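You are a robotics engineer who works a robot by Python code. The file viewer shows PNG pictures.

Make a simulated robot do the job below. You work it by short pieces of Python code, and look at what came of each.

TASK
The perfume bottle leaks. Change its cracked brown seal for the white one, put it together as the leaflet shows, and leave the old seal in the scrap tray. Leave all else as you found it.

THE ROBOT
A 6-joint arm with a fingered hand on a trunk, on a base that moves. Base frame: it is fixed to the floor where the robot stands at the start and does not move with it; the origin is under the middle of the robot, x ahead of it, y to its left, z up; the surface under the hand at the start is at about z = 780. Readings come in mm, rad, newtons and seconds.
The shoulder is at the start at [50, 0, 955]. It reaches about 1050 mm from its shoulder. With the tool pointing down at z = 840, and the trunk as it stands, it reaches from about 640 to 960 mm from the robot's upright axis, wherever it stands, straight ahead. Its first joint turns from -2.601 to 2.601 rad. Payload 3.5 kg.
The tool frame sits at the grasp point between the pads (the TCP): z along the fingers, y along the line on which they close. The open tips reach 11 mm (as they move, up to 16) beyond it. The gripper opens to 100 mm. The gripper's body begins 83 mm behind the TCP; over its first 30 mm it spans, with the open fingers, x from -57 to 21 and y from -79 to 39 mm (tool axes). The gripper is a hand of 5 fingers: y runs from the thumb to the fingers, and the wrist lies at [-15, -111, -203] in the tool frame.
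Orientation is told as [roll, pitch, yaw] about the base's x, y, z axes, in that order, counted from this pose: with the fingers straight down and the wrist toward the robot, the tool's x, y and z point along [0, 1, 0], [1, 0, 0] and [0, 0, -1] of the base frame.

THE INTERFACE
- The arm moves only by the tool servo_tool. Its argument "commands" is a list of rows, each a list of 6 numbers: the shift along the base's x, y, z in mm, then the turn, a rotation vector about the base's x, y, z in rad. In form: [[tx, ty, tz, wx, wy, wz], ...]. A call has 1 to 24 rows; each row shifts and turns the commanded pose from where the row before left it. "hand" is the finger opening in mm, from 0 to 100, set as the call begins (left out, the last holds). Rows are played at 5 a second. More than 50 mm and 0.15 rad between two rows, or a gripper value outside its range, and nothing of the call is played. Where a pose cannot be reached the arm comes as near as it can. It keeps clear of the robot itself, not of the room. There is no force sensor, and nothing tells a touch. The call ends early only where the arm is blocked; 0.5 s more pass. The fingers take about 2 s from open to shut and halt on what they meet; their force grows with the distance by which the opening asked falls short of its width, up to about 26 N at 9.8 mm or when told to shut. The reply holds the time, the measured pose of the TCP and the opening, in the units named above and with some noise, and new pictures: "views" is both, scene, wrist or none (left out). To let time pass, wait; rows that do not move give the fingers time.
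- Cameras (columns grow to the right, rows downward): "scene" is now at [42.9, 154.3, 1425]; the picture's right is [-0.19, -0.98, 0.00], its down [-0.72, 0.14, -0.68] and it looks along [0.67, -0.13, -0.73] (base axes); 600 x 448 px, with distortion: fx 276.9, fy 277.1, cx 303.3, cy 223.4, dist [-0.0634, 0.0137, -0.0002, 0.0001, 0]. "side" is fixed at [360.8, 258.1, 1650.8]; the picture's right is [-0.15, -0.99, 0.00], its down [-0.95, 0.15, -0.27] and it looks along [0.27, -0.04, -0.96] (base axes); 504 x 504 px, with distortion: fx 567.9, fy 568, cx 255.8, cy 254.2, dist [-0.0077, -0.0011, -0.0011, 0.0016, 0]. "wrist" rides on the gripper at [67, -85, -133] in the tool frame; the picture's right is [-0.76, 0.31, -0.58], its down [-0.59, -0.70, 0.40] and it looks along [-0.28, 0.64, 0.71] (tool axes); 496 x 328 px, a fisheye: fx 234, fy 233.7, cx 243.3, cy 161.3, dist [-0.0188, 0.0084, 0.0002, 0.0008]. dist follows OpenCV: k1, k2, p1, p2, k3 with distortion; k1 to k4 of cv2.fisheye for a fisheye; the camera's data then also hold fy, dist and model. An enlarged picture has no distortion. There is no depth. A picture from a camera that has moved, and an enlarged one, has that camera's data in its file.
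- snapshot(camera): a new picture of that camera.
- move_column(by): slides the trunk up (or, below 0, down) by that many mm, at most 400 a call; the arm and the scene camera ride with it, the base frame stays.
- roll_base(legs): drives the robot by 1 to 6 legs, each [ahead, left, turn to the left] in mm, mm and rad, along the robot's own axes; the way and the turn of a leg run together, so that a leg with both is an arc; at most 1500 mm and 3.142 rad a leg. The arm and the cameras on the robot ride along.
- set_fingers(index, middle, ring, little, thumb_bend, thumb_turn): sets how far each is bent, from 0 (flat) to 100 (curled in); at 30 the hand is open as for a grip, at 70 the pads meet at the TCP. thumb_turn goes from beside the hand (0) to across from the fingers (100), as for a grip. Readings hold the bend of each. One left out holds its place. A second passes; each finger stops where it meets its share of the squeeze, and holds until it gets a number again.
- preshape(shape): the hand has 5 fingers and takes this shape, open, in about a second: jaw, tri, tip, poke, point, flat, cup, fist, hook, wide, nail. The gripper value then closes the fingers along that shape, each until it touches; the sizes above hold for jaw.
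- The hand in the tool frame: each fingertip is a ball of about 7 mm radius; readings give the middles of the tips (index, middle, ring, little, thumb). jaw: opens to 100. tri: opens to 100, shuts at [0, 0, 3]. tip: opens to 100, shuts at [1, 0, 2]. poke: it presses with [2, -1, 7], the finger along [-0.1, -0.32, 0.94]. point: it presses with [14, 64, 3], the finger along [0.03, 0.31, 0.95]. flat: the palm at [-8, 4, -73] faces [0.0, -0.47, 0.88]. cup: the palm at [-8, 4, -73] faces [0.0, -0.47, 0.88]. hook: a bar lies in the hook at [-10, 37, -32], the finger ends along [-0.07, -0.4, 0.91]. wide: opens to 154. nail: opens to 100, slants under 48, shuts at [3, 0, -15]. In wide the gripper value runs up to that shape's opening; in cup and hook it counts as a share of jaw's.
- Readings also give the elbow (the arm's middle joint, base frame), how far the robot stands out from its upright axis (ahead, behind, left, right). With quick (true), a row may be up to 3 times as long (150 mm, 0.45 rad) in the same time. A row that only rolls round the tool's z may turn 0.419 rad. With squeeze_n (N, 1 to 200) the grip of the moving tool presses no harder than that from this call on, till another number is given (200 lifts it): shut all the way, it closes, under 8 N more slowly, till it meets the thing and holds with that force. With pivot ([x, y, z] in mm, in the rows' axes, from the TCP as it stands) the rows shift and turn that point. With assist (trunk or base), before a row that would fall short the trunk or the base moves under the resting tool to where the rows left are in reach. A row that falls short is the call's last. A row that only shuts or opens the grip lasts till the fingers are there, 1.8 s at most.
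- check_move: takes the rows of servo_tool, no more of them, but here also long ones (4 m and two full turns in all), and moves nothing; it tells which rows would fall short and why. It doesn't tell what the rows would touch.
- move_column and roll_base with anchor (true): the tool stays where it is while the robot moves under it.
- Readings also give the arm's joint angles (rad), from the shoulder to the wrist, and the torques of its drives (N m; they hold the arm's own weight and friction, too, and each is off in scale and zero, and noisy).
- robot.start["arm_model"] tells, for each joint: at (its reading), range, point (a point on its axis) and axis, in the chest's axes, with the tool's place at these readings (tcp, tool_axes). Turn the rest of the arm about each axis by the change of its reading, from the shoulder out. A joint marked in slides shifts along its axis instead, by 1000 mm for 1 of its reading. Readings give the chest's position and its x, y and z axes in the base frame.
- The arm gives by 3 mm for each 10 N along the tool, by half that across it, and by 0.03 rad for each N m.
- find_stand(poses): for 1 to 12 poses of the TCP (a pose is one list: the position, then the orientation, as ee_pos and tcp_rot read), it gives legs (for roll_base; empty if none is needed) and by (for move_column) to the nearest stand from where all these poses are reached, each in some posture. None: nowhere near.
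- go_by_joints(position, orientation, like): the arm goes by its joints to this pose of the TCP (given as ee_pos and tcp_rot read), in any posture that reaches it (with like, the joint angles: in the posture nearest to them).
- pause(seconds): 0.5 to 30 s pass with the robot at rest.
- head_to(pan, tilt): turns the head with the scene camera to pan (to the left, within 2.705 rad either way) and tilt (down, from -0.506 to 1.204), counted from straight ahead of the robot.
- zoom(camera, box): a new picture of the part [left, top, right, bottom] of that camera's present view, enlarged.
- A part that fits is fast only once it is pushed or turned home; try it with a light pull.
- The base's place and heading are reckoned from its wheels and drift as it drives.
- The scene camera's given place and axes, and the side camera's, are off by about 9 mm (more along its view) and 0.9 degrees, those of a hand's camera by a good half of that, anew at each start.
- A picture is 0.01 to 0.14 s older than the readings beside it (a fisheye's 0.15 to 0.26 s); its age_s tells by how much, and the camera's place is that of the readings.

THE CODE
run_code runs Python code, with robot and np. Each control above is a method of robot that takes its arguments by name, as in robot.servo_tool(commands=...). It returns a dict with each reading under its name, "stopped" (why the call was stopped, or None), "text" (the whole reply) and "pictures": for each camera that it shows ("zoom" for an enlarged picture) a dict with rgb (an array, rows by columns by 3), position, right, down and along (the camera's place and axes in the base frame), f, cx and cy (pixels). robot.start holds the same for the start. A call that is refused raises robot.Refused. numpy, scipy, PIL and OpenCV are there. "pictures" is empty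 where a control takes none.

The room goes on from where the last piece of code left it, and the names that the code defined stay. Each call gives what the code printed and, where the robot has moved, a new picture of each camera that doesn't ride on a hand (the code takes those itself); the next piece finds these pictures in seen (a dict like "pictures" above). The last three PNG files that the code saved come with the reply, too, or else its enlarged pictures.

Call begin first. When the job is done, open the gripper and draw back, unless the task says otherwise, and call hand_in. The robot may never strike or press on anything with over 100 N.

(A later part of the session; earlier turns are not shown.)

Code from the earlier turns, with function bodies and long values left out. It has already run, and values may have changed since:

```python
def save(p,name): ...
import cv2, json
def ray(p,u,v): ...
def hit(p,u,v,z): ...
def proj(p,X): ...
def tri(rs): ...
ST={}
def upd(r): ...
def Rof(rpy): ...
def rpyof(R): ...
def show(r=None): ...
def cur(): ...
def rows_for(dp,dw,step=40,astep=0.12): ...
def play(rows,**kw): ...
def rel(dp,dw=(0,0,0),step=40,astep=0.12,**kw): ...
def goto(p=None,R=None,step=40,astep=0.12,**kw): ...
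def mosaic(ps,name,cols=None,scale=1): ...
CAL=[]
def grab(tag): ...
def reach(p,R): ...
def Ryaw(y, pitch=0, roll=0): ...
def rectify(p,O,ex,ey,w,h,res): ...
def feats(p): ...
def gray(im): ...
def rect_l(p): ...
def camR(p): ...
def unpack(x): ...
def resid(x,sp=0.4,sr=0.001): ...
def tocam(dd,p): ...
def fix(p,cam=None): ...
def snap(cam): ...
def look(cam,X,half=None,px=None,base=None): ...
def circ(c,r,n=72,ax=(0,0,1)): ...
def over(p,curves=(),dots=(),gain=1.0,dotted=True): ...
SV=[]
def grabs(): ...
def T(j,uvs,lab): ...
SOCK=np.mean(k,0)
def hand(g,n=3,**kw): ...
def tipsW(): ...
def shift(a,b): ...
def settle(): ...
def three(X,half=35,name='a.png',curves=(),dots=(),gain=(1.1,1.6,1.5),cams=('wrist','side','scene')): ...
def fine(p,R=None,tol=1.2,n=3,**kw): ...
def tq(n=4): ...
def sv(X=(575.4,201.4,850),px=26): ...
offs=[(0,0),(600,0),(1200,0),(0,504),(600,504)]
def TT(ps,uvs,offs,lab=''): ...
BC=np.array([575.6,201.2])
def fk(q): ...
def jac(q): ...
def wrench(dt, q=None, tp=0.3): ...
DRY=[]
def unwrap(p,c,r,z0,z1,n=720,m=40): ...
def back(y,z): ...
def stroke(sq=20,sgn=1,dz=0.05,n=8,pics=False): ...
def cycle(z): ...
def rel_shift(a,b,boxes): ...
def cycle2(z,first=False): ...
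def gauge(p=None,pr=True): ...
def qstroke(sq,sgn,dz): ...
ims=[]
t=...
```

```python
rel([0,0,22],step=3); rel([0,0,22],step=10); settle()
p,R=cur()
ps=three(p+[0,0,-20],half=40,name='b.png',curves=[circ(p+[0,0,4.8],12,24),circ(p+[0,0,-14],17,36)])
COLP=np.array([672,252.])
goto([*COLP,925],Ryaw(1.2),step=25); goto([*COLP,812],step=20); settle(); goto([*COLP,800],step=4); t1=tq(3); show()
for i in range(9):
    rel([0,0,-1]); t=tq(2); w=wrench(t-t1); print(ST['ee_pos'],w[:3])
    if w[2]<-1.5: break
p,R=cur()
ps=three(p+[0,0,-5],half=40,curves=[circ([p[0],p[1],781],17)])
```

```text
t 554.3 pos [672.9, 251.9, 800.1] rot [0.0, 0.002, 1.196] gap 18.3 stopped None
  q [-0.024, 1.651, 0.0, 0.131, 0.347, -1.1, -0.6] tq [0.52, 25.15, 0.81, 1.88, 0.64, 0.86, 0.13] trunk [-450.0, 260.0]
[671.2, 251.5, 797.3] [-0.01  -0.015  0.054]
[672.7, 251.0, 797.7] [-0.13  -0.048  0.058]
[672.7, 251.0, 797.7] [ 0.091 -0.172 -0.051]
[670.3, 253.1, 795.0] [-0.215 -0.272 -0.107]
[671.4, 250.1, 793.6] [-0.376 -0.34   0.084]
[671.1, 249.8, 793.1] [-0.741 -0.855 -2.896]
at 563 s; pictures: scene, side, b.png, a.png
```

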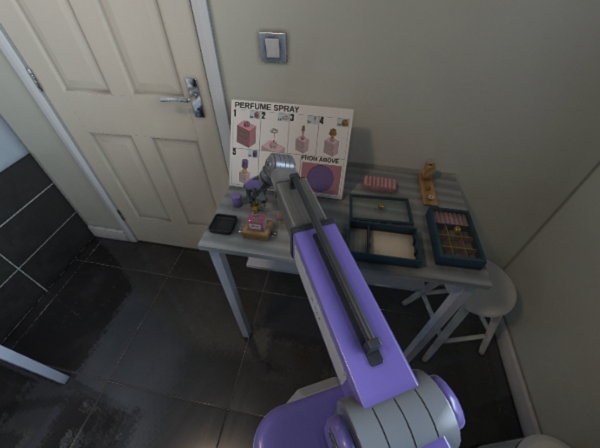

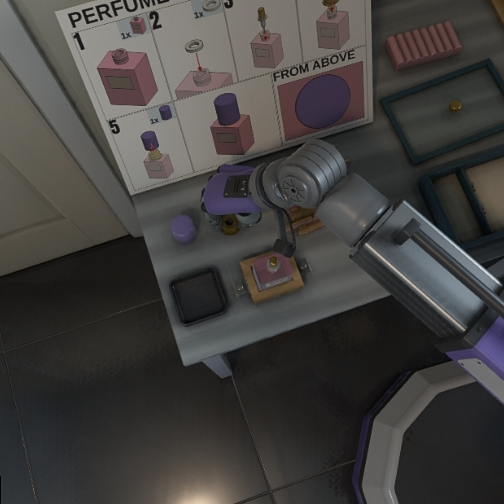

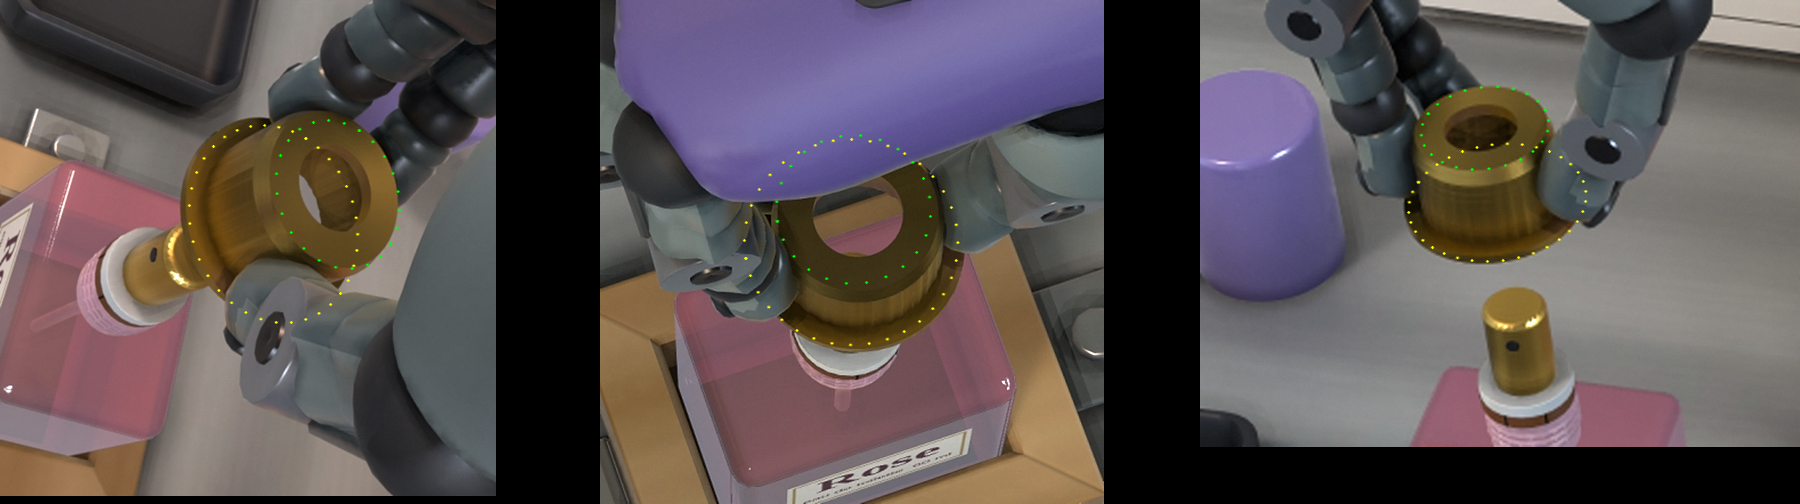

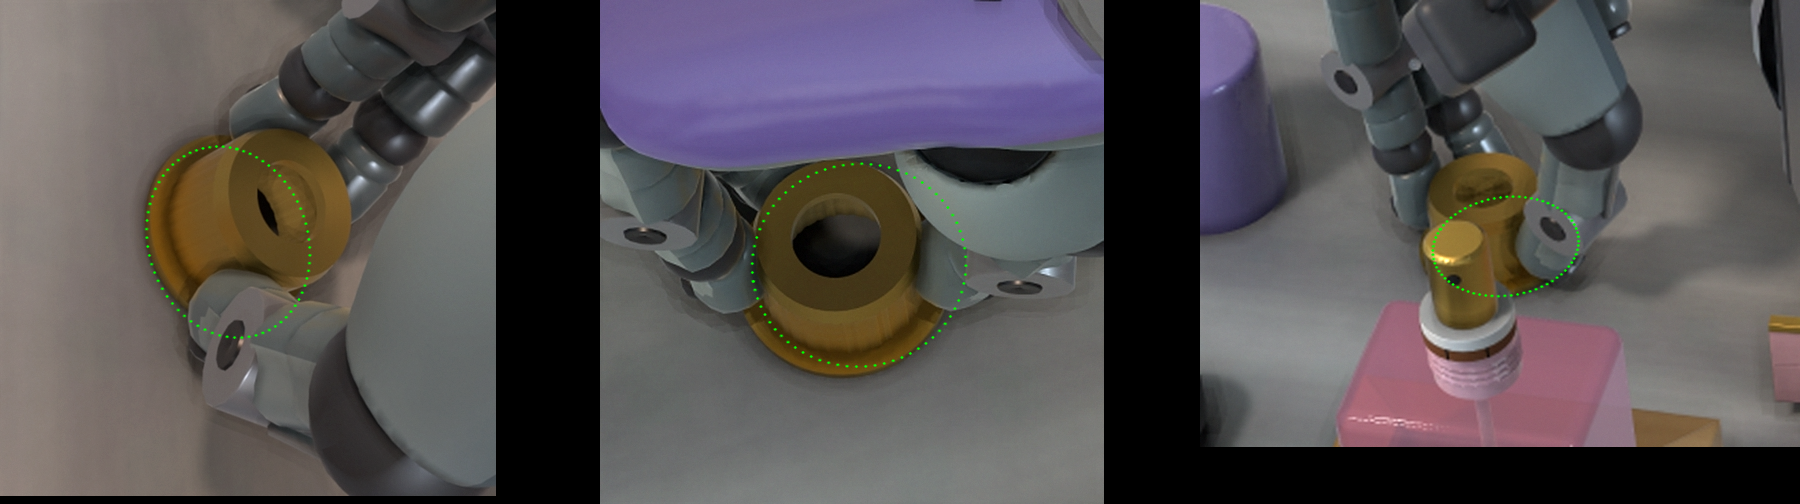

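```python
rel([0,0,1]); hand(44,7); settle(); rel([0,0,30],step=8); rel([0,0,100],step=30); settle()
PV=[]
for p,y in (([590,215,925],1.3),([600,130,915],0.6),([640,190,925],0.3)):
    goto(p,Ryaw(y)); settle(); PV.append(look('wrist',[*BC,865],half=24))
goto([670,150,950],Ryaw(1.0)); settle()
PV+=[look('side',[*BC,865],half=24),look('scene',[*BC,862],half=28)]
COLV=look('side',[*COLP,790],half=35)
mosaic([over(p,gain=1.3) for p in PV+[COLV]],'a.png',cols=3)
```

```text
at 578 s; pictures: scene, side, a.png
```

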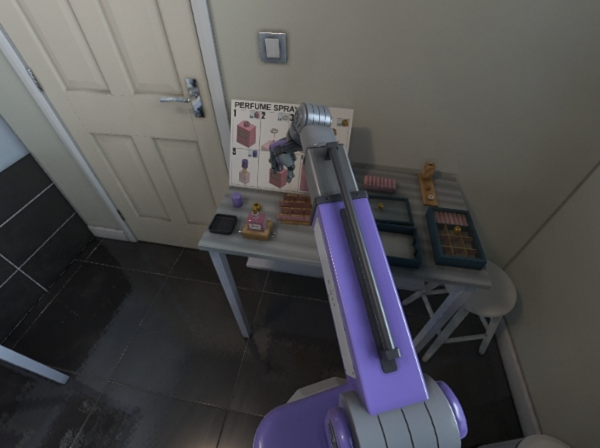

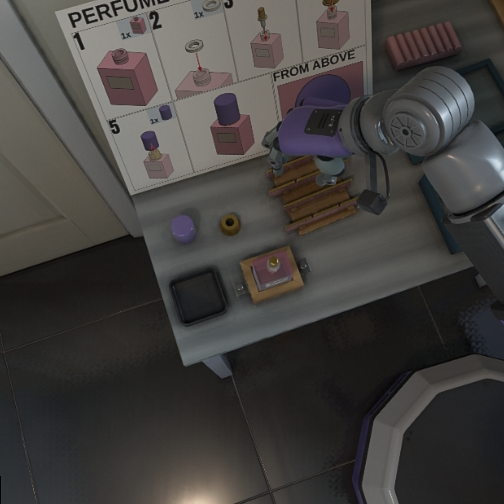

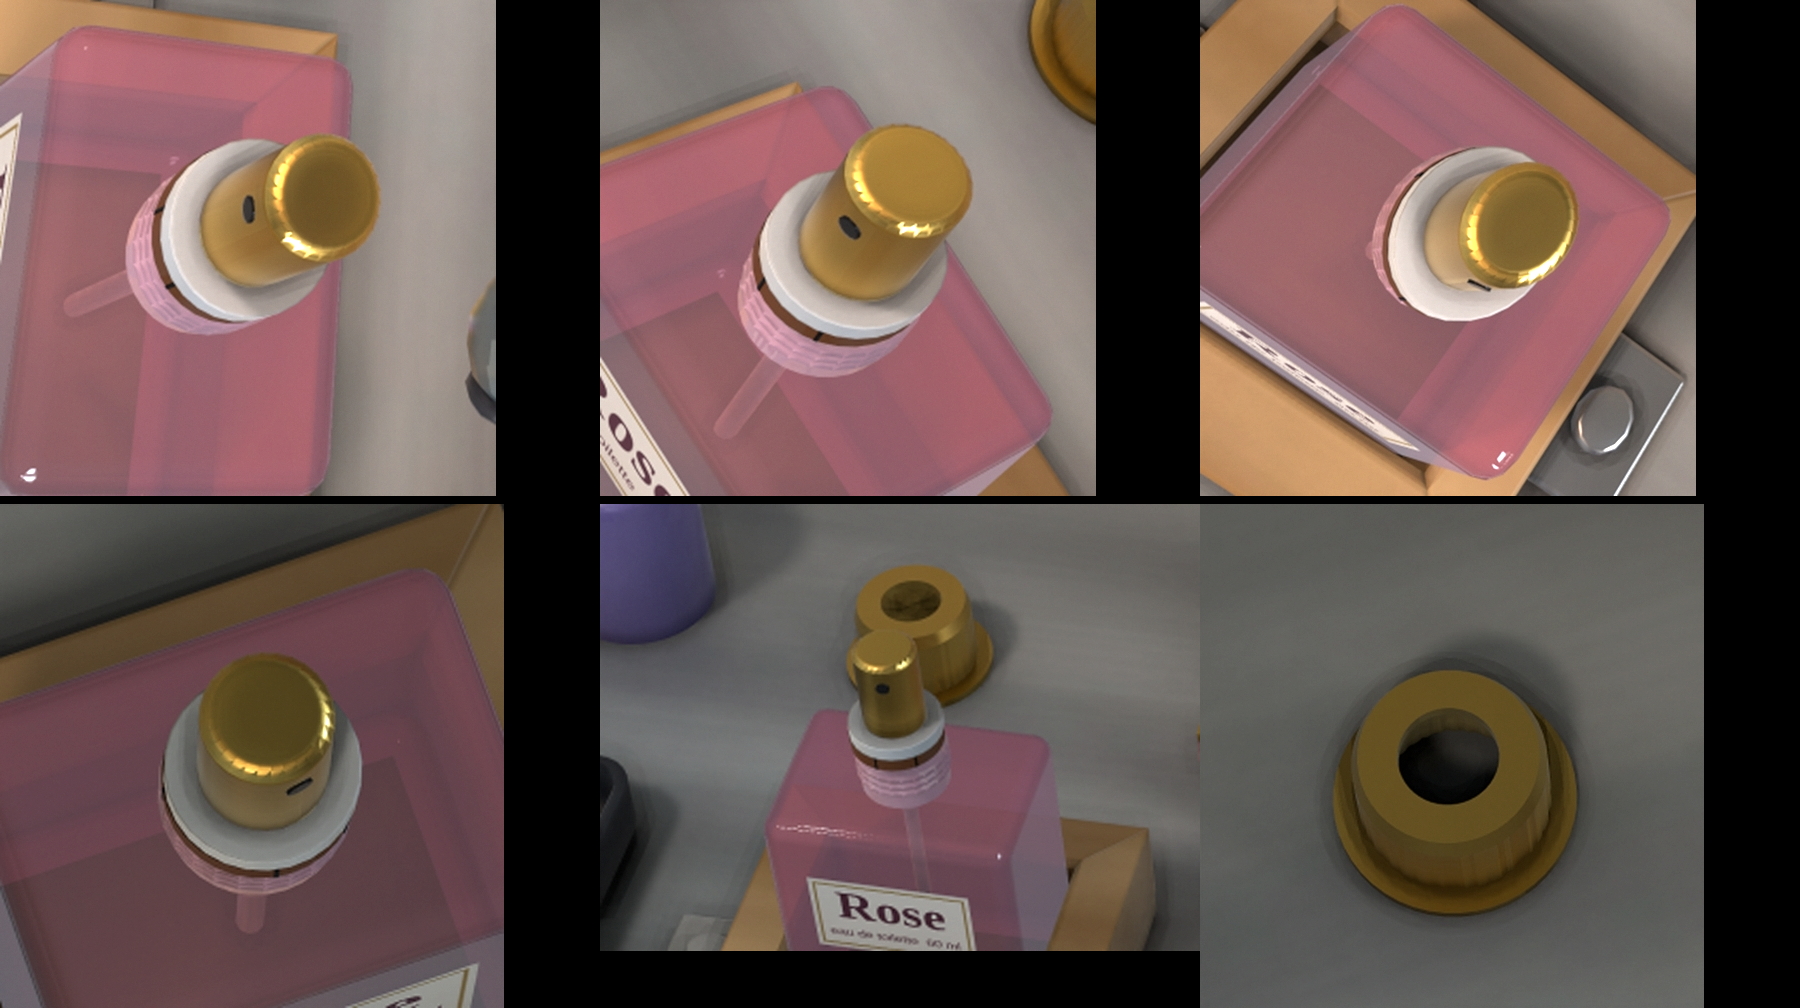

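```python
HT=TT(PV,[(326,195),(910,175),(1520,222),(267,714),(885,649)],offs,'head top')
NZ=TT(PV,[(249,209),(849,228),(1479,286),(299,786),(882,689)],offs,'nozzle'); print('nozzle dir',np.arctan2(*(NZ-HT)[1::-1]))
TE=TT(PV,[(73,306),(725,428),None,(250,921),None],offs,'tube end')
CK=TT(PV,[(171,287),(819,336),None,(276,873),(916,761)],offs,'crack')
c=HT[:2]
mosaic([over(p,[circ([*c,HT[2]-0.8],6.1,24),circ([*c,865],9.3,36),circ([*c,863],9.3,36),circ([*c,860],9.3,36),circ([*c,865],6.1,24)],gain=1.3) for p in PV],'a.png',cols=3)
```

```text
head top [574.473 200.684 884.545] [0.8, 0.43, 0.69, 0.32, 0.53]
nozzle [568.327 198.48  880.015] [0.8, 0.57, 0.93, 0.27, 0.79]
nozzle dir -2.797263079686047
tube end [573.843 200.63  805.807] [0.39, 0.68, 0.33]
crack [569.736 196.706 855.736] [1.31, 2.25, 5.11, 2.18]
at 578 s; pictures: a.png
```

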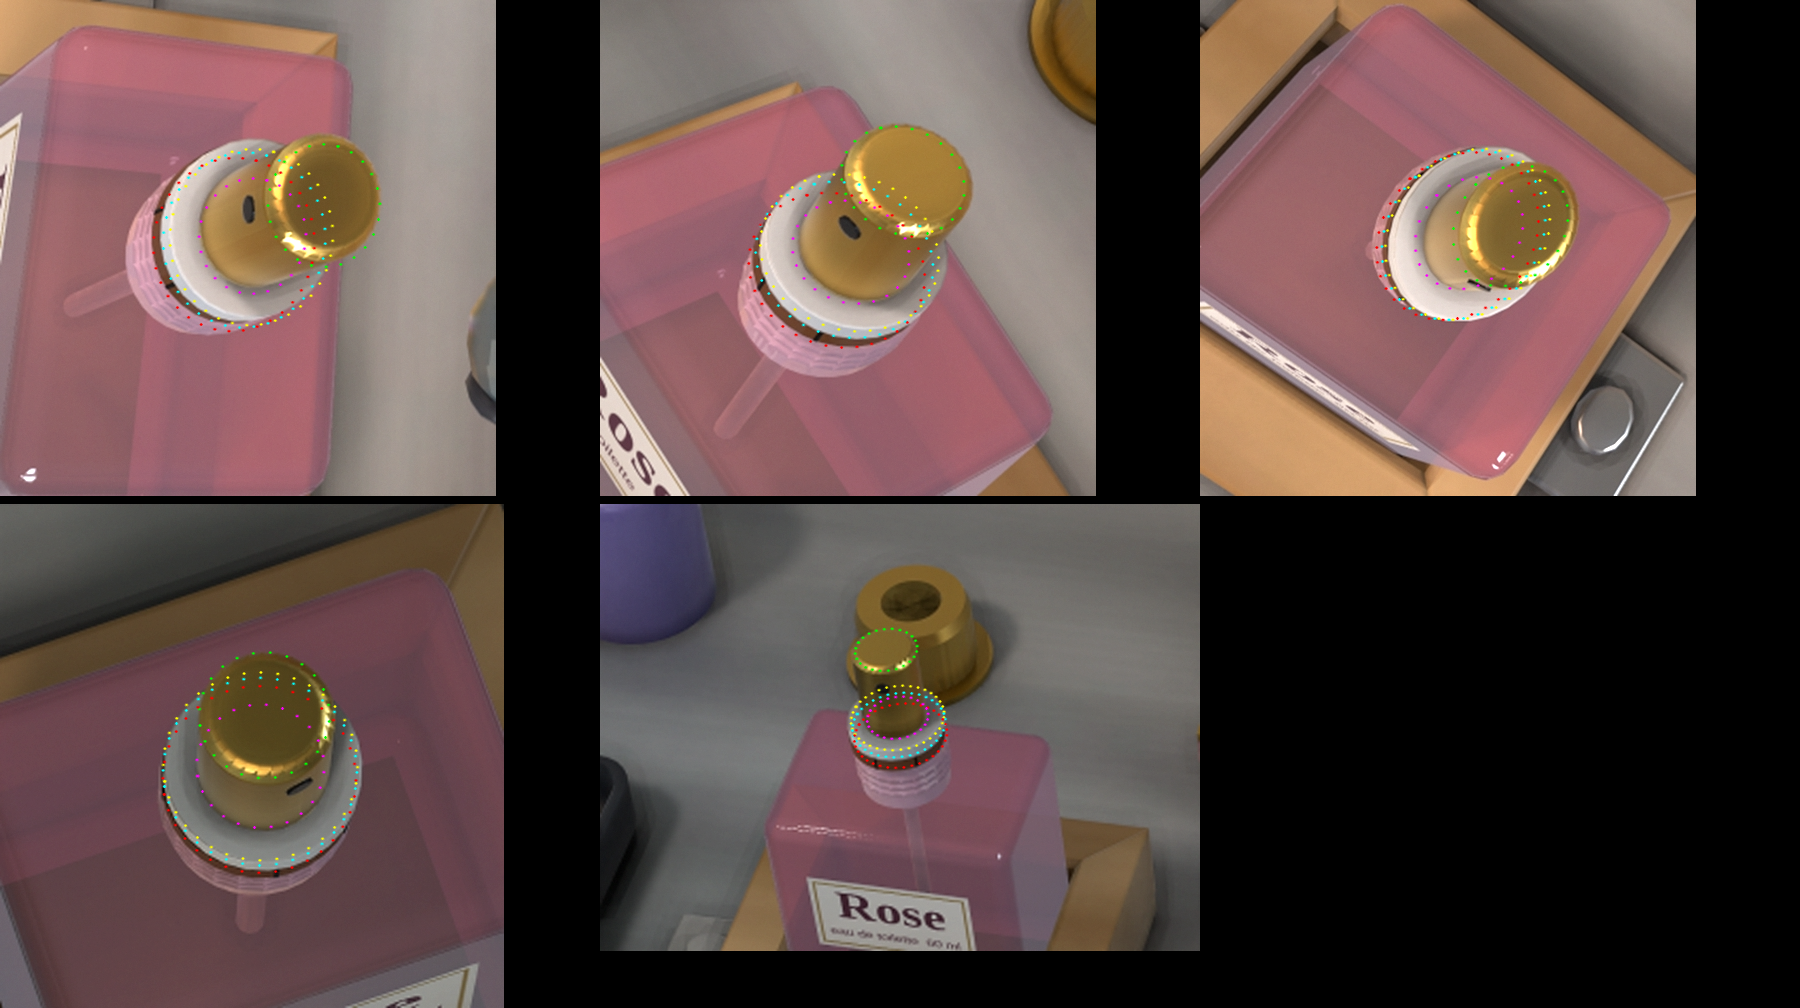

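```python
nw=np.array([np.cos(0.174),np.sin(0.174),0])
for p,uv in ((SV[1][2],(10,58)),(SV[1][2],(270,200)),(SV[3][2],(10,150)),(SV[3][2],(480,115)),(SV[0][2],(10,165))):
    X=hit(p,*uv,782); print(X,(X-SOCK)@nw)
PC=np.array([574.5,200.7])
hand(30,5)
YP=1.4; Rp=Ryaw(YP)
tgt=np.array([*PC,905])-Rp[:,1]*2
goto(tgt+[0,0,25],Rp); fine(tgt,Rp,tol=1.0); rel([0,0,-27.5],step=7); settle(); show(); print(ST['fingertips'])
p,R=cur()
ps=three([*PC,872],half=28,curves=[circ(p+R@[0,2,-6],6.1,24)],dots=list(tipsW()[[0,1,4]]))
```

```text
[1067.05  -201.393  782.   ] 41.90481857544384
[1076.516 -268.829  782.   ] 39.5531948262704
[1078.789 -254.547  782.   ] 44.264045014697565
[1097.526 -390.226  782.   ] 39.22932595055328
[1067.042 -218.557  782.   ] 38.925873737948926
t 583.9 pos [573.2, 198.8, 875.6] rot [-0.003, 0.0, 1.401] gap 30.0 stopped None
  q [-0.03, 1.81, 0.0, 0.049, 0.424, -1.319, -0.735] tq [0.71, 21.53, 0.8, 6.17, 0.79, 0.76, 0.11] trunk [-450.0, 260.0]
[[9.3, 22.0, 4.1], [-8.5, 22.4, 5.2], [-24.5, -17.3, -40.5], [-32.7, -15.9, -48.5], [-0.3, -23.4, 2.4]]
at 584 s; pictures: scene, side, a.png
```

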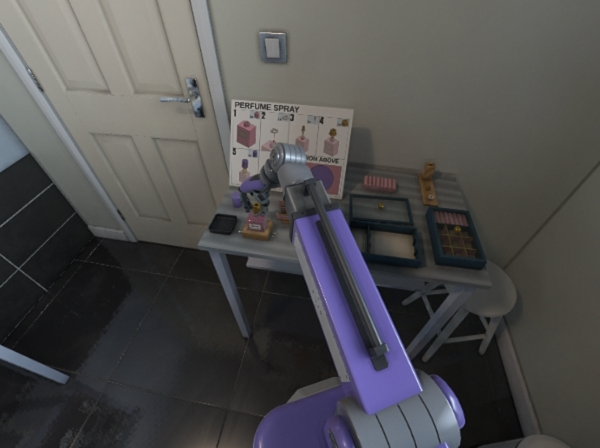

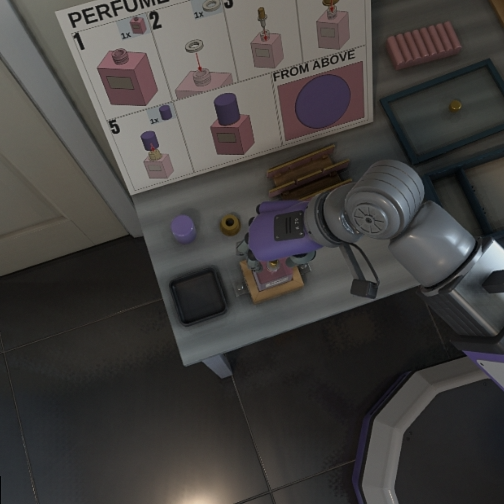

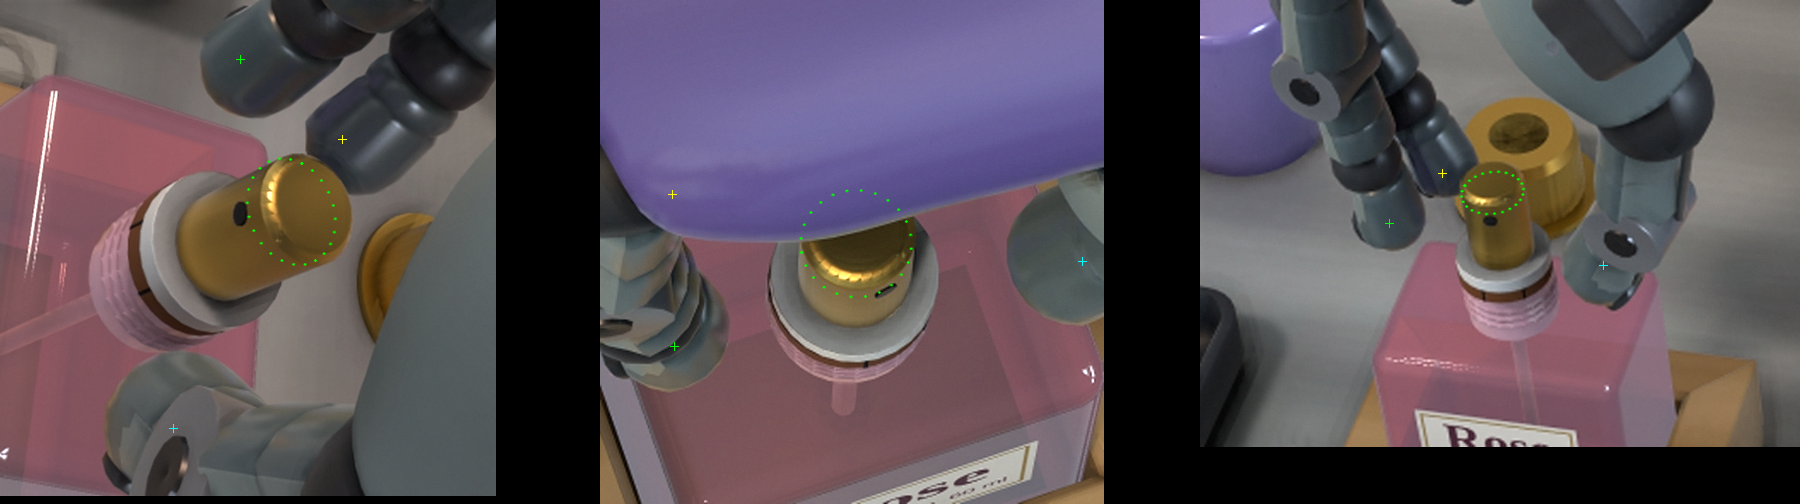

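```python
Bs=[fix(CAL[i]['base'],'wrist') for i in (0,1,3,5,7)]
X,e=tri([ray(Bs[0],434,87),ray(Bs[1],452,75),ray(Bs[2],393,46),ray(Bs[3],423,47),ray(Bs[4],381,28)]); print('switch',X,e,(X-SOCK)@nw)
z1=look('scene',X,half=70); z2=look('scene',[1085,-330,790],px=30); z3=look('scene',[1090,-400,780],px=14)
mosaic([over(p,gain=1.8) for p in (z1,z2,z3)],'a.png')
```

```text
switch [1005.608  306.281 1195.01 ] [2.74, 0.85, 0.5, 4.63, 2.53] 69.28115209495891
at 584 s; pictures: a.png
```

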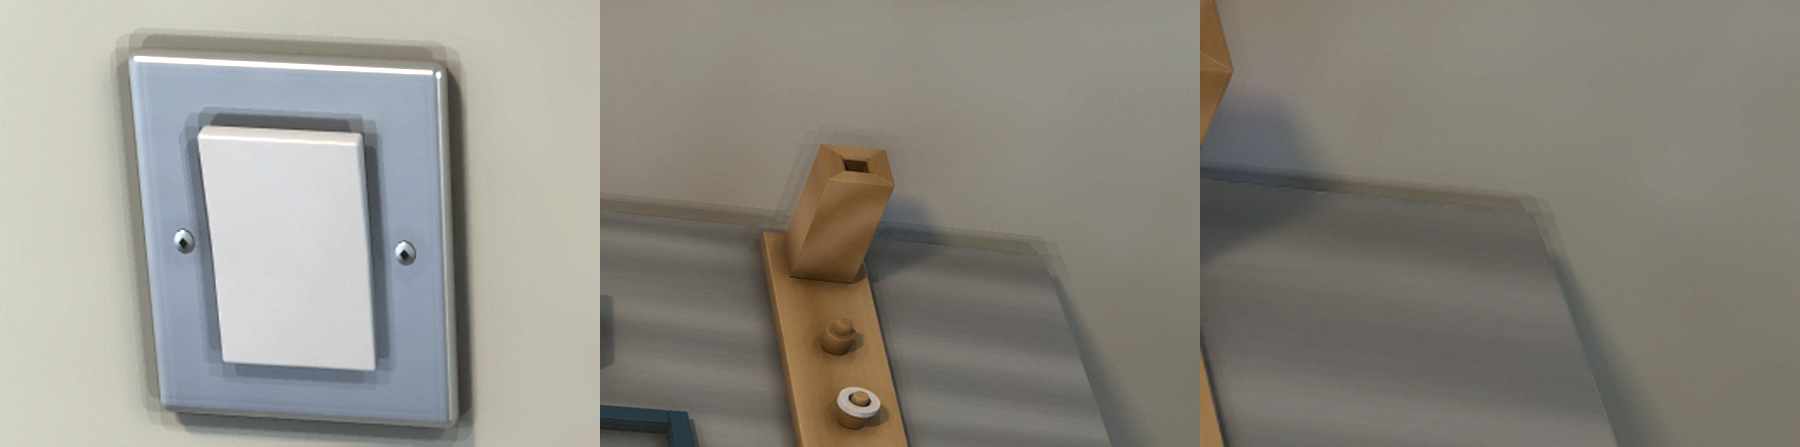

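```python
rel([0,0,2.2]); settle()
hand(0,8,squeeze_n=10); settle(); show(); print(ST['fingertips'],ST['bend'])
p,R=cur()
ps=three([*PC,868],half=28,curves=[circ([*PC,883.5],6.1,24)],dots=list(tipsW()[[0,1,4]]))
```

```text
t 588.4 pos [573.8, 199.2, 878.6] rot [-0.003, 0.0, 1.401] gap 4.2 stopped None
  q [-0.03, 1.813, 0.0, 0.051, 0.424, -1.323, -0.733] tq [0.43, 21.38, 0.74, 6.62, 0.92, 0.81, 0.14] trunk [-450.0, 260.0]
[[8.0, 13.3, 3.6], [-8.6, 1.9, 2.5], [-22.9, -19.0, -54.9], [-32.1, -17.3, -63.7], [1.0, -8.0, 1.8]] [65.0, 72.0, 100.0, 100.0, 69.0, 100.0]
at 588 s; pictures: scene, side, a.png
```

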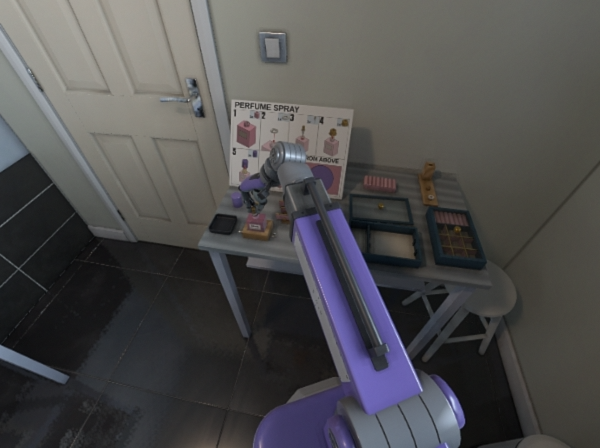

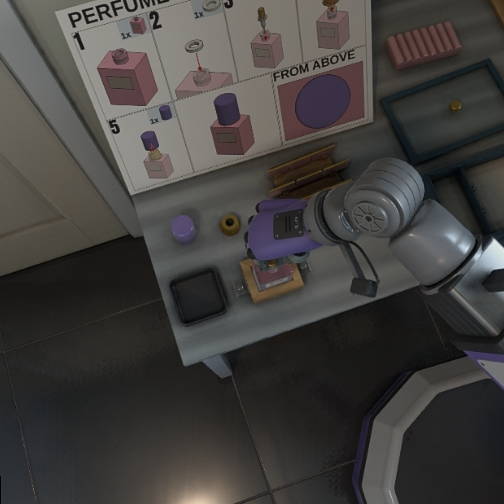

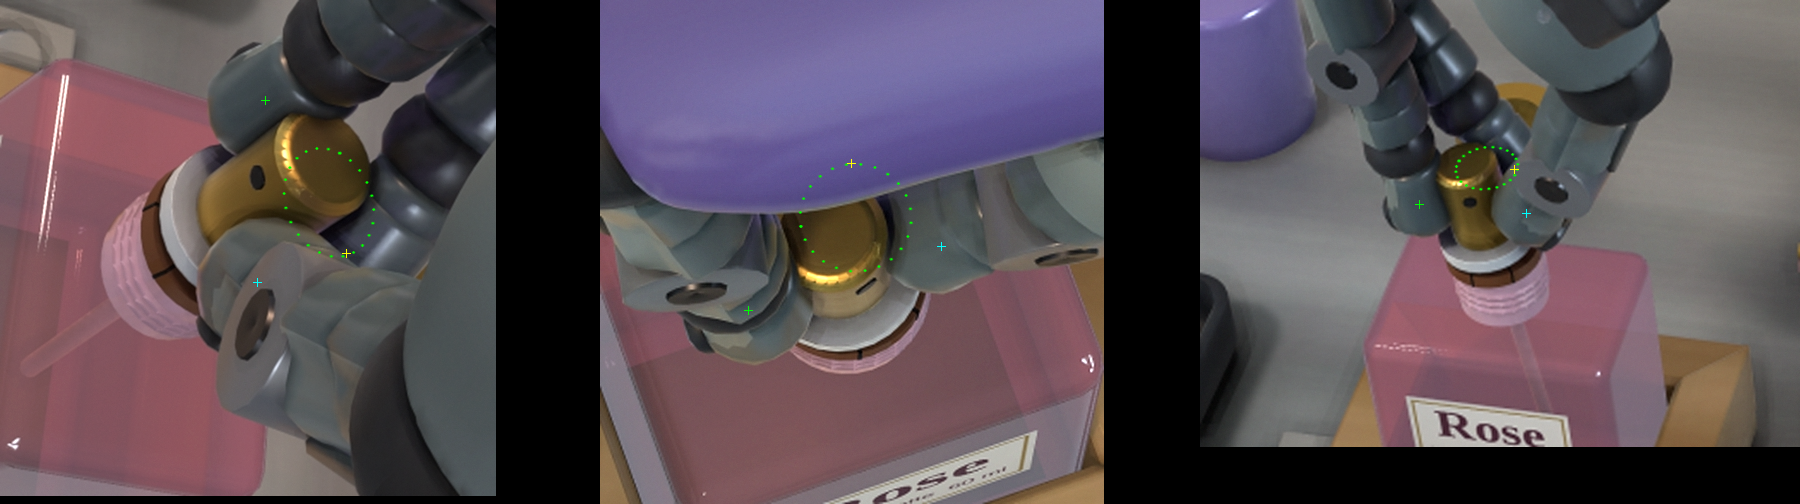

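```python
hand(30,7); settle()
a=look('wrist',[*PC,868],half=28)
rel([0,0,45],step=10)
upd(robot.preshape(shape='tip')); hand(26,9); settle(); show(); print(ST['fingertips'],ST['bend'])
ps=[look(c,[*PC,865],half=28) for c in ('wrist','side','scene')]
mosaic([over(p,[circ([*PC,883.5],6.1,24)],gain=1.3) for p in [a]+ps],'a.png',cols=2)
```

```text
t 598.6 pos [572.5, 197.9, 922.7] rot [-0.003, -0.001, 1.401] gap 28.6 stopped None
  q [-0.03, 1.894, 0.0, 0.061, 0.417, -1.396, -0.7] tq [0.53, 21.13, 0.81, 8.7, 0.78, 0.76, 0.11] trunk [-450.0, 260.0]
[[0.1, 19.4, 4.5], [-9.7, -10.5, -31.8], [-24.2, -17.4, -40.1], [-34.2, -15.7, -48.7], [0.0, -21.1, 2.8]] [59.0, 91.0, 93.0, 95.0, 59.0, 100.0]
at 599 s; pictures: scene, side, a.png
```

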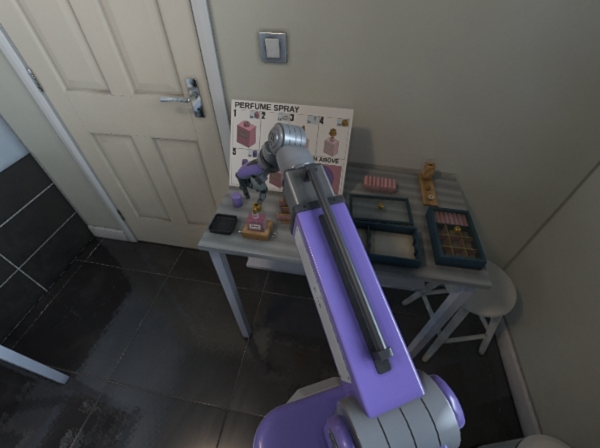

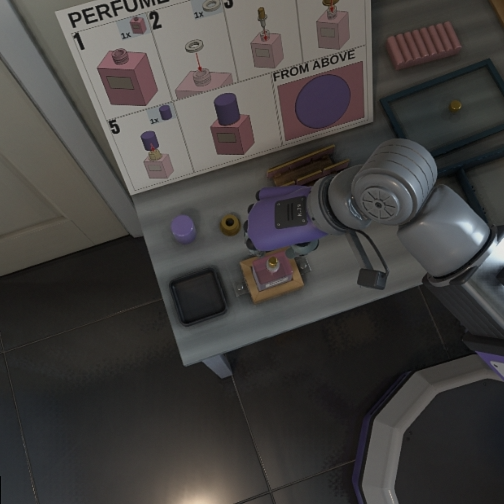

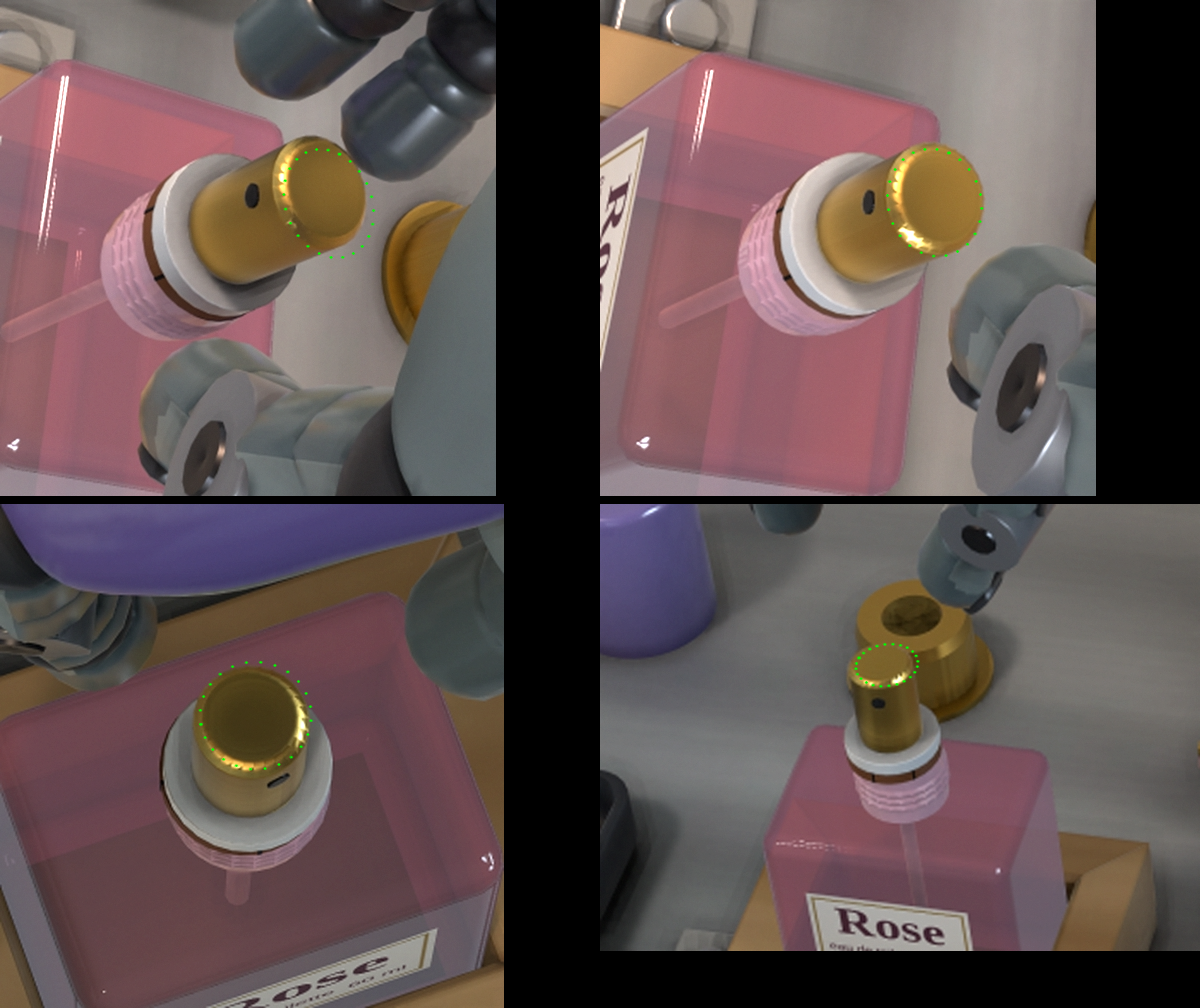

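```python
def findc(p,c0,model,search=3.5,res=0.1,sat=12,ax=(0,0,1)):
    # model: list of (dz,r[,mode]); mode 'near'/'far' limits to half facing/away from the camera. horizontal search at c0's height
    lab=cv2.cvtColor(p['rgb'],cv2.COLOR_RGB2LAB).astype(np.float32); lab=cv2.GaussianBlur(lab,(0,0),1.0)
    gx=cv2.Sobel(lab,cv2.CV_32F,1,0)/8; gy=cv2.Sobel(lab,cv2.CV_32F,0,1)/8
    c0=np.array(c0,float); ax=np.array(ax,float); P=[];Nn=[]
    v=p['position']-c0; v[2]=0; v/=np.linalg.norm(v)
    for m in model:
        cc=c0+ax*m[0]; C=circ(cc,m[1],90,ax)[:-1]; uv=proj(p,C); t=np.roll(uv,-1,0)-np.roll(uv,1,0); n=np.c_[t[:,1],-t[:,0]]; n/=np.linalg.norm(n,axis=1)[:,None]
        k=np.ones(len(C),bool)
        if len(m)>2: s=((C-cc)@v)/m[1]; k=s>-0.1 if m[2]=='near' else s<0.1
        P.append(C[k]);Nn.append(n[k])
    P=np.vstack(P);Nn=np.vstack(Nn)
    def score(ds):
        Q=(P[None]+np.c_[ds,np.zeros(len(ds))][:,None]).reshape(-1,3)-p['position']
        zc=Q@p['along']; u=(p['f']*(Q@p['right'])/zc+p['cx']).reshape(len(ds),-1).astype(np.float32); w=(p['f']*(Q@p['down'])/zc+p['cy']).reshape(len(ds),-1).astype(np.float32)
        a=cv2.remap(gx,u,w,cv2.INTER_LINEAR);b=cv2.remap(gy,u,w,cv2.INTER_LINEAR)
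        gn=np.linalg.norm(a*Nn[None,:,0,None]+b*Nn[None,:,1,None],axis=2); gt=np.linalg.norm(-a*Nn[None,:,1,None]+b*Nn[None,:,0,None],axis=2)
        return np.tanh(np.clip(gn-gt,0,None)/sat).mean(1)
    g=np.arange(-search,search+1e-6,res); ds=np.stack(np.meshgrid(g,g),-1).reshape(-1,2)
    s=np.concatenate([score(ds[i:i+5000]) for i in range(0,len(ds),5000)]); d=ds[s.argmax()]
    return c0+np.r_[d,0],float(s.max())
def mcurves(c,model,ax=(0,0,1),n=30): return [circ(np.array(c)+np.array(ax)*m[0],m[1],n,ax) for m in model]
def intool(X,p=None):
    t,R=(p['tcp'] if p else cur()); return R.T@(np.array(X)-t)
M_PUMP=[(-0.9,6.15,'far'),(-19.5,9.5,'near'),(-21.8,9.5,'near'),(-19.5,6.15,'near')]
for p in ps:
    X,s=findc(p,[*PC,884.3],M_PUMP,sat=6); print(X,s)
PC=np.array([574.1,201.0])
fine(np.array([*PC,900]),Rp,tol=1.2); rel([0,0,-22],step=7); settle(); show()
def meas(c0,model,cams=('wrist','side','scene'),half=28,name='a.png',sat=6,search=3.5,dots=()):
    out=[];ims=[]
    for c in cams:
        p=look(c,np.array(c0)+[0,0,np.mean([m[0] for m in model])],half=half); X,s=findc(p,c0,model,sat=sat,search=search); out.append(X); print(c,X,round(s,2),'tool',intool(X))
        ims.append(over(p,mcurves(X,model),dots,gain=1.3))
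    mosaic(ims,name); return out
o=meas([*PC,884.3],M_PUMP,dots=list(tipsW()[[0,4]]))
```

```text
[574.5 201.3 884.3] 0.7372916905730166
[573.6 201.4 884.3] 0.6510615154128682
[573.8 202.  884.3] 0.6508706385193018
t 601.4 pos [575.5, 203.1, 879.7] rot [-0.003, 0.0, 1.401] gap 28.6 stopped None
  q [-0.033, 1.813, 0.0, 0.054, 0.422, -1.321, -0.73] tq [0.56, 21.73, 0.84, 6.3, 0.78, 0.78, 0.12] trunk [-450.0, 260.0]
wrist [573.5 202.1 884.3] 0.63 tool [ 1.788 -1.324 -4.605]
side [574.1 201.3 884.3] 0.58 tool [ 1.062 -2.011 -4.603]
scene [574.2 202.  884.3] 0.66 tool [ 1.082 -1.304 -4.603]
at 601 s; pictures: scene, side, a.png
```

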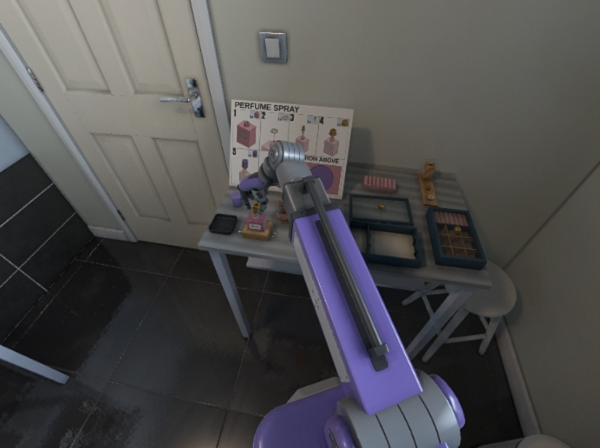

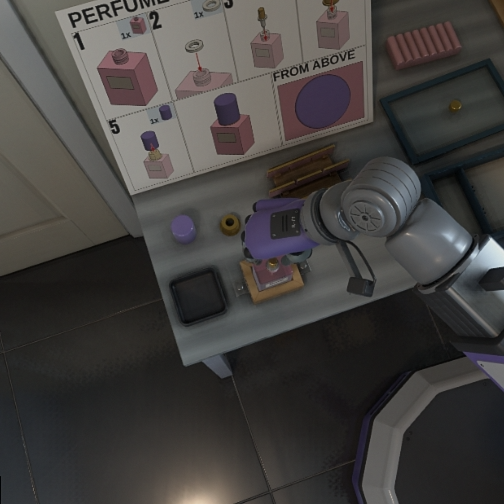

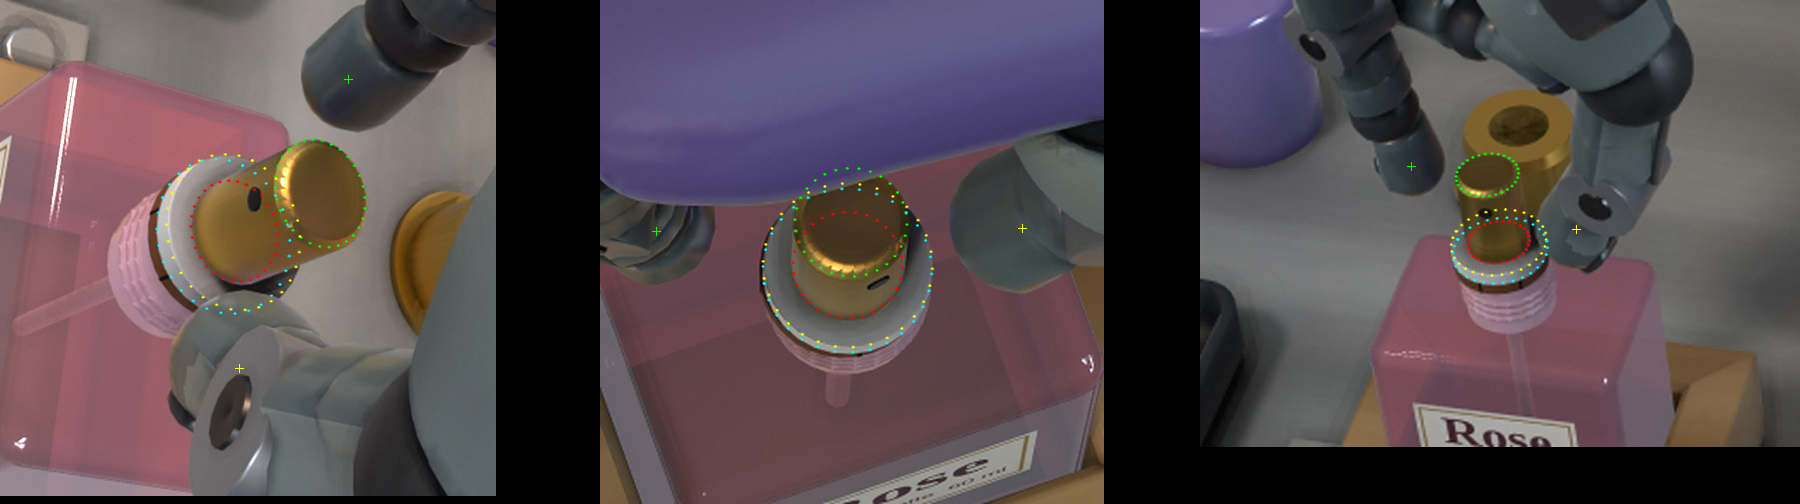

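```python
def center(c0,model,want,tolx=0.45,toly=0.8,tolz=1.0,n=8,half=28,sat=6,search=3.5,gain=0.8):
    c0=np.array(c0,float)
    for i in range(n):
        p=look('wrist',c0+[0,0,np.mean([m[0] for m in model])],half=half); X,s=findc(p,c0,model,sat=sat,search=search); e=intool(X)-want
        print(' ',ST['ee_pos'],X,round(s,2),'err',e)
        if abs(e[0])<tolx and abs(e[1])<toly and abs(e[2])<tolz: return X,p
        if i<n-1: rel(cur()[1]@e*gain); rel([0,0,0]); settle()
    print('not converged'); return X,p
X,p=center([*PC,884.3],M_PUMP,np.array([0.4,-0.5,-6.3]))
hand(0,8,squeeze_n=7); settle(); show(); print(ST['fingertips'],ST['bend'])
o=meas([*PC,884.3],M_PUMP,dots=list(tipsW()[[0,4]]))
```

```text
[575.5, 203.1, 879.7] [573.7 201.9 884.3] 0.66 err [ 1.158 -0.987  1.695]
  [574.7, 201.4, 878.6] [573.7 201.8 884.3] 0.64 err [0.636 0.731 0.597]
  [574.0, 202.6, 877.0] [574.  202.1 884.3] 0.62 err [-0.506  0.007 -1.   ]
  [574.5, 201.8, 876.6] [575.3 202.4 884.3] 0.66 err [-1.11   1.234 -1.397]
  [575.2, 202.1, 877.5] [574.5 203.  884.3] 0.61 err [ 0.422  1.276 -0.502]
  [575.9, 203.8, 877.9] [573.6 202.6 884.3] 0.64 err [ 1.645 -1.071 -0.106]
  [574.5, 203.5, 877.9] [573.7 201.9 884.3] 0.6 err [ 0.099 -1.212 -0.102]
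  [573.2, 201.6, 877.3] [574.8 202.9 884.3] 0.58 err [-1.778  2.052 -0.696]
not converged
t 614.4 pos [573.3, 201.0, 877.1] rot [-0.003, 0.0, 1.401] gap 9.7 stopped None
  q [-0.035, 1.812, 0.0, 0.052, 0.422, -1.319, -0.73] tq [0.5, 21.0, 0.74, 6.33, 0.87, 0.92, 0.13] trunk [-450.0, 260.0]
[[0.9, 13.0, 3.3], [-8.3, -15.0, -48.7], [-23.1, -19.7, -54.8], [-31.9, -16.7, -63.2], [0.9, -10.5, 2.3]] [65.0, 100.0, 100.0, 100.0, 67.0, 100.0]
wrist [573.5 201.4 884.3] 0.28 tool [-0.151  0.428 -7.2  ]
side [575.1 203.3 884.3] 0.37 tool [-1.407  2.571 -7.196]
scene [571.  201.3 884.3] 0.37 tool [ 2.296 -0.093 -7.207]
at 614 s; pictures: scene, side, a.png
```

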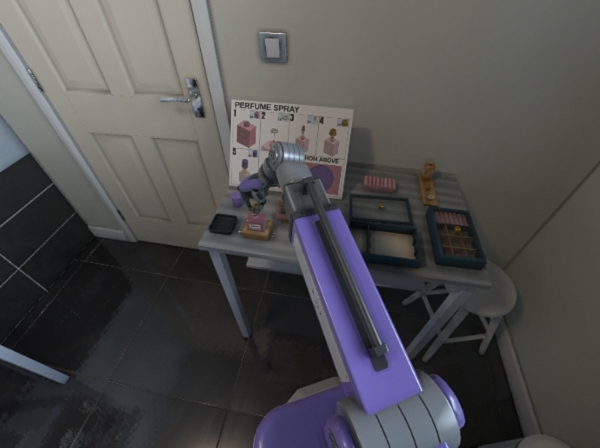

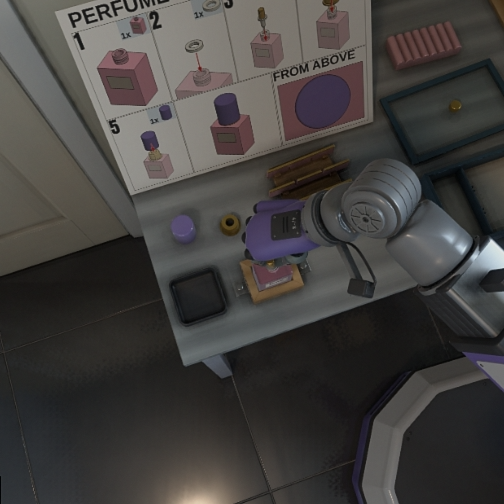

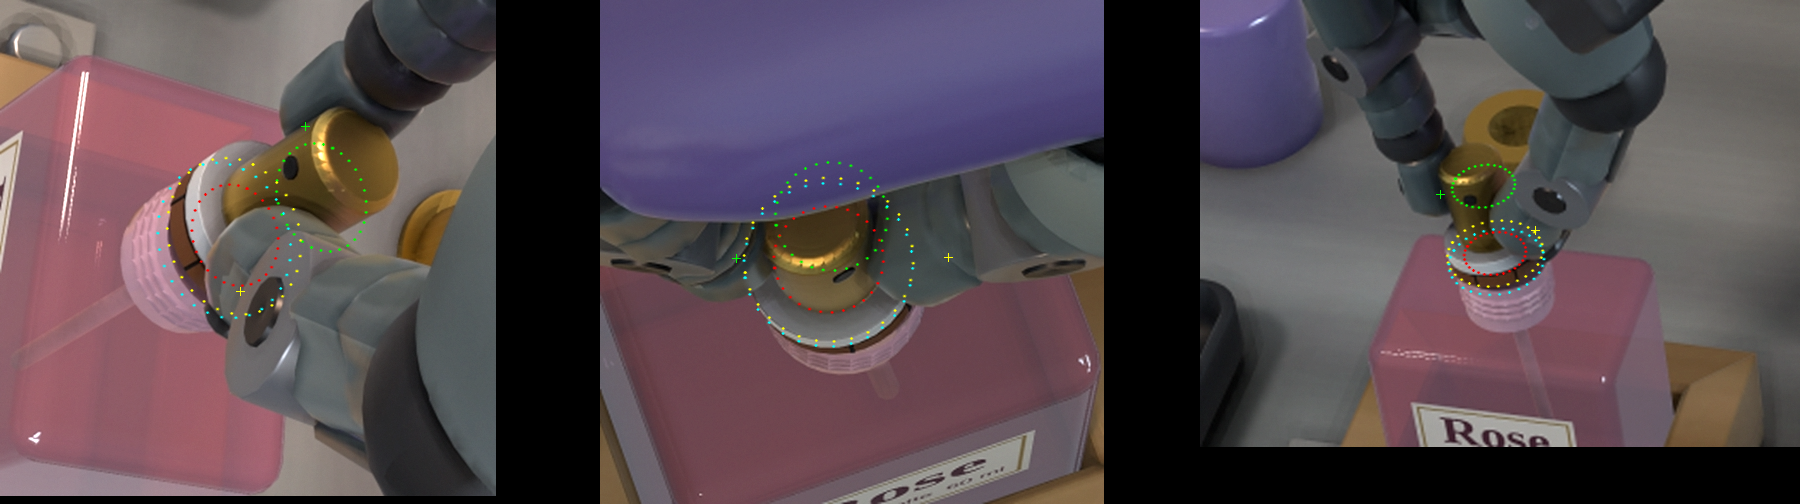

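```python
ps=[look(c,[*PC,869],half=28) for c in ('wrist','side','scene')]
mosaic([over(p,gain=1.3) for p in ps],'a.png')
print(ST['fingertips'])
```

```text
[[0.9, 13.0, 3.3], [-8.3, -15.0, -48.7], [-23.1, -19.7, -54.8], [-31.9, -16.7, -63.2], [0.9, -10.5, 2.3]]
at 614 s; pictures: a.png
```

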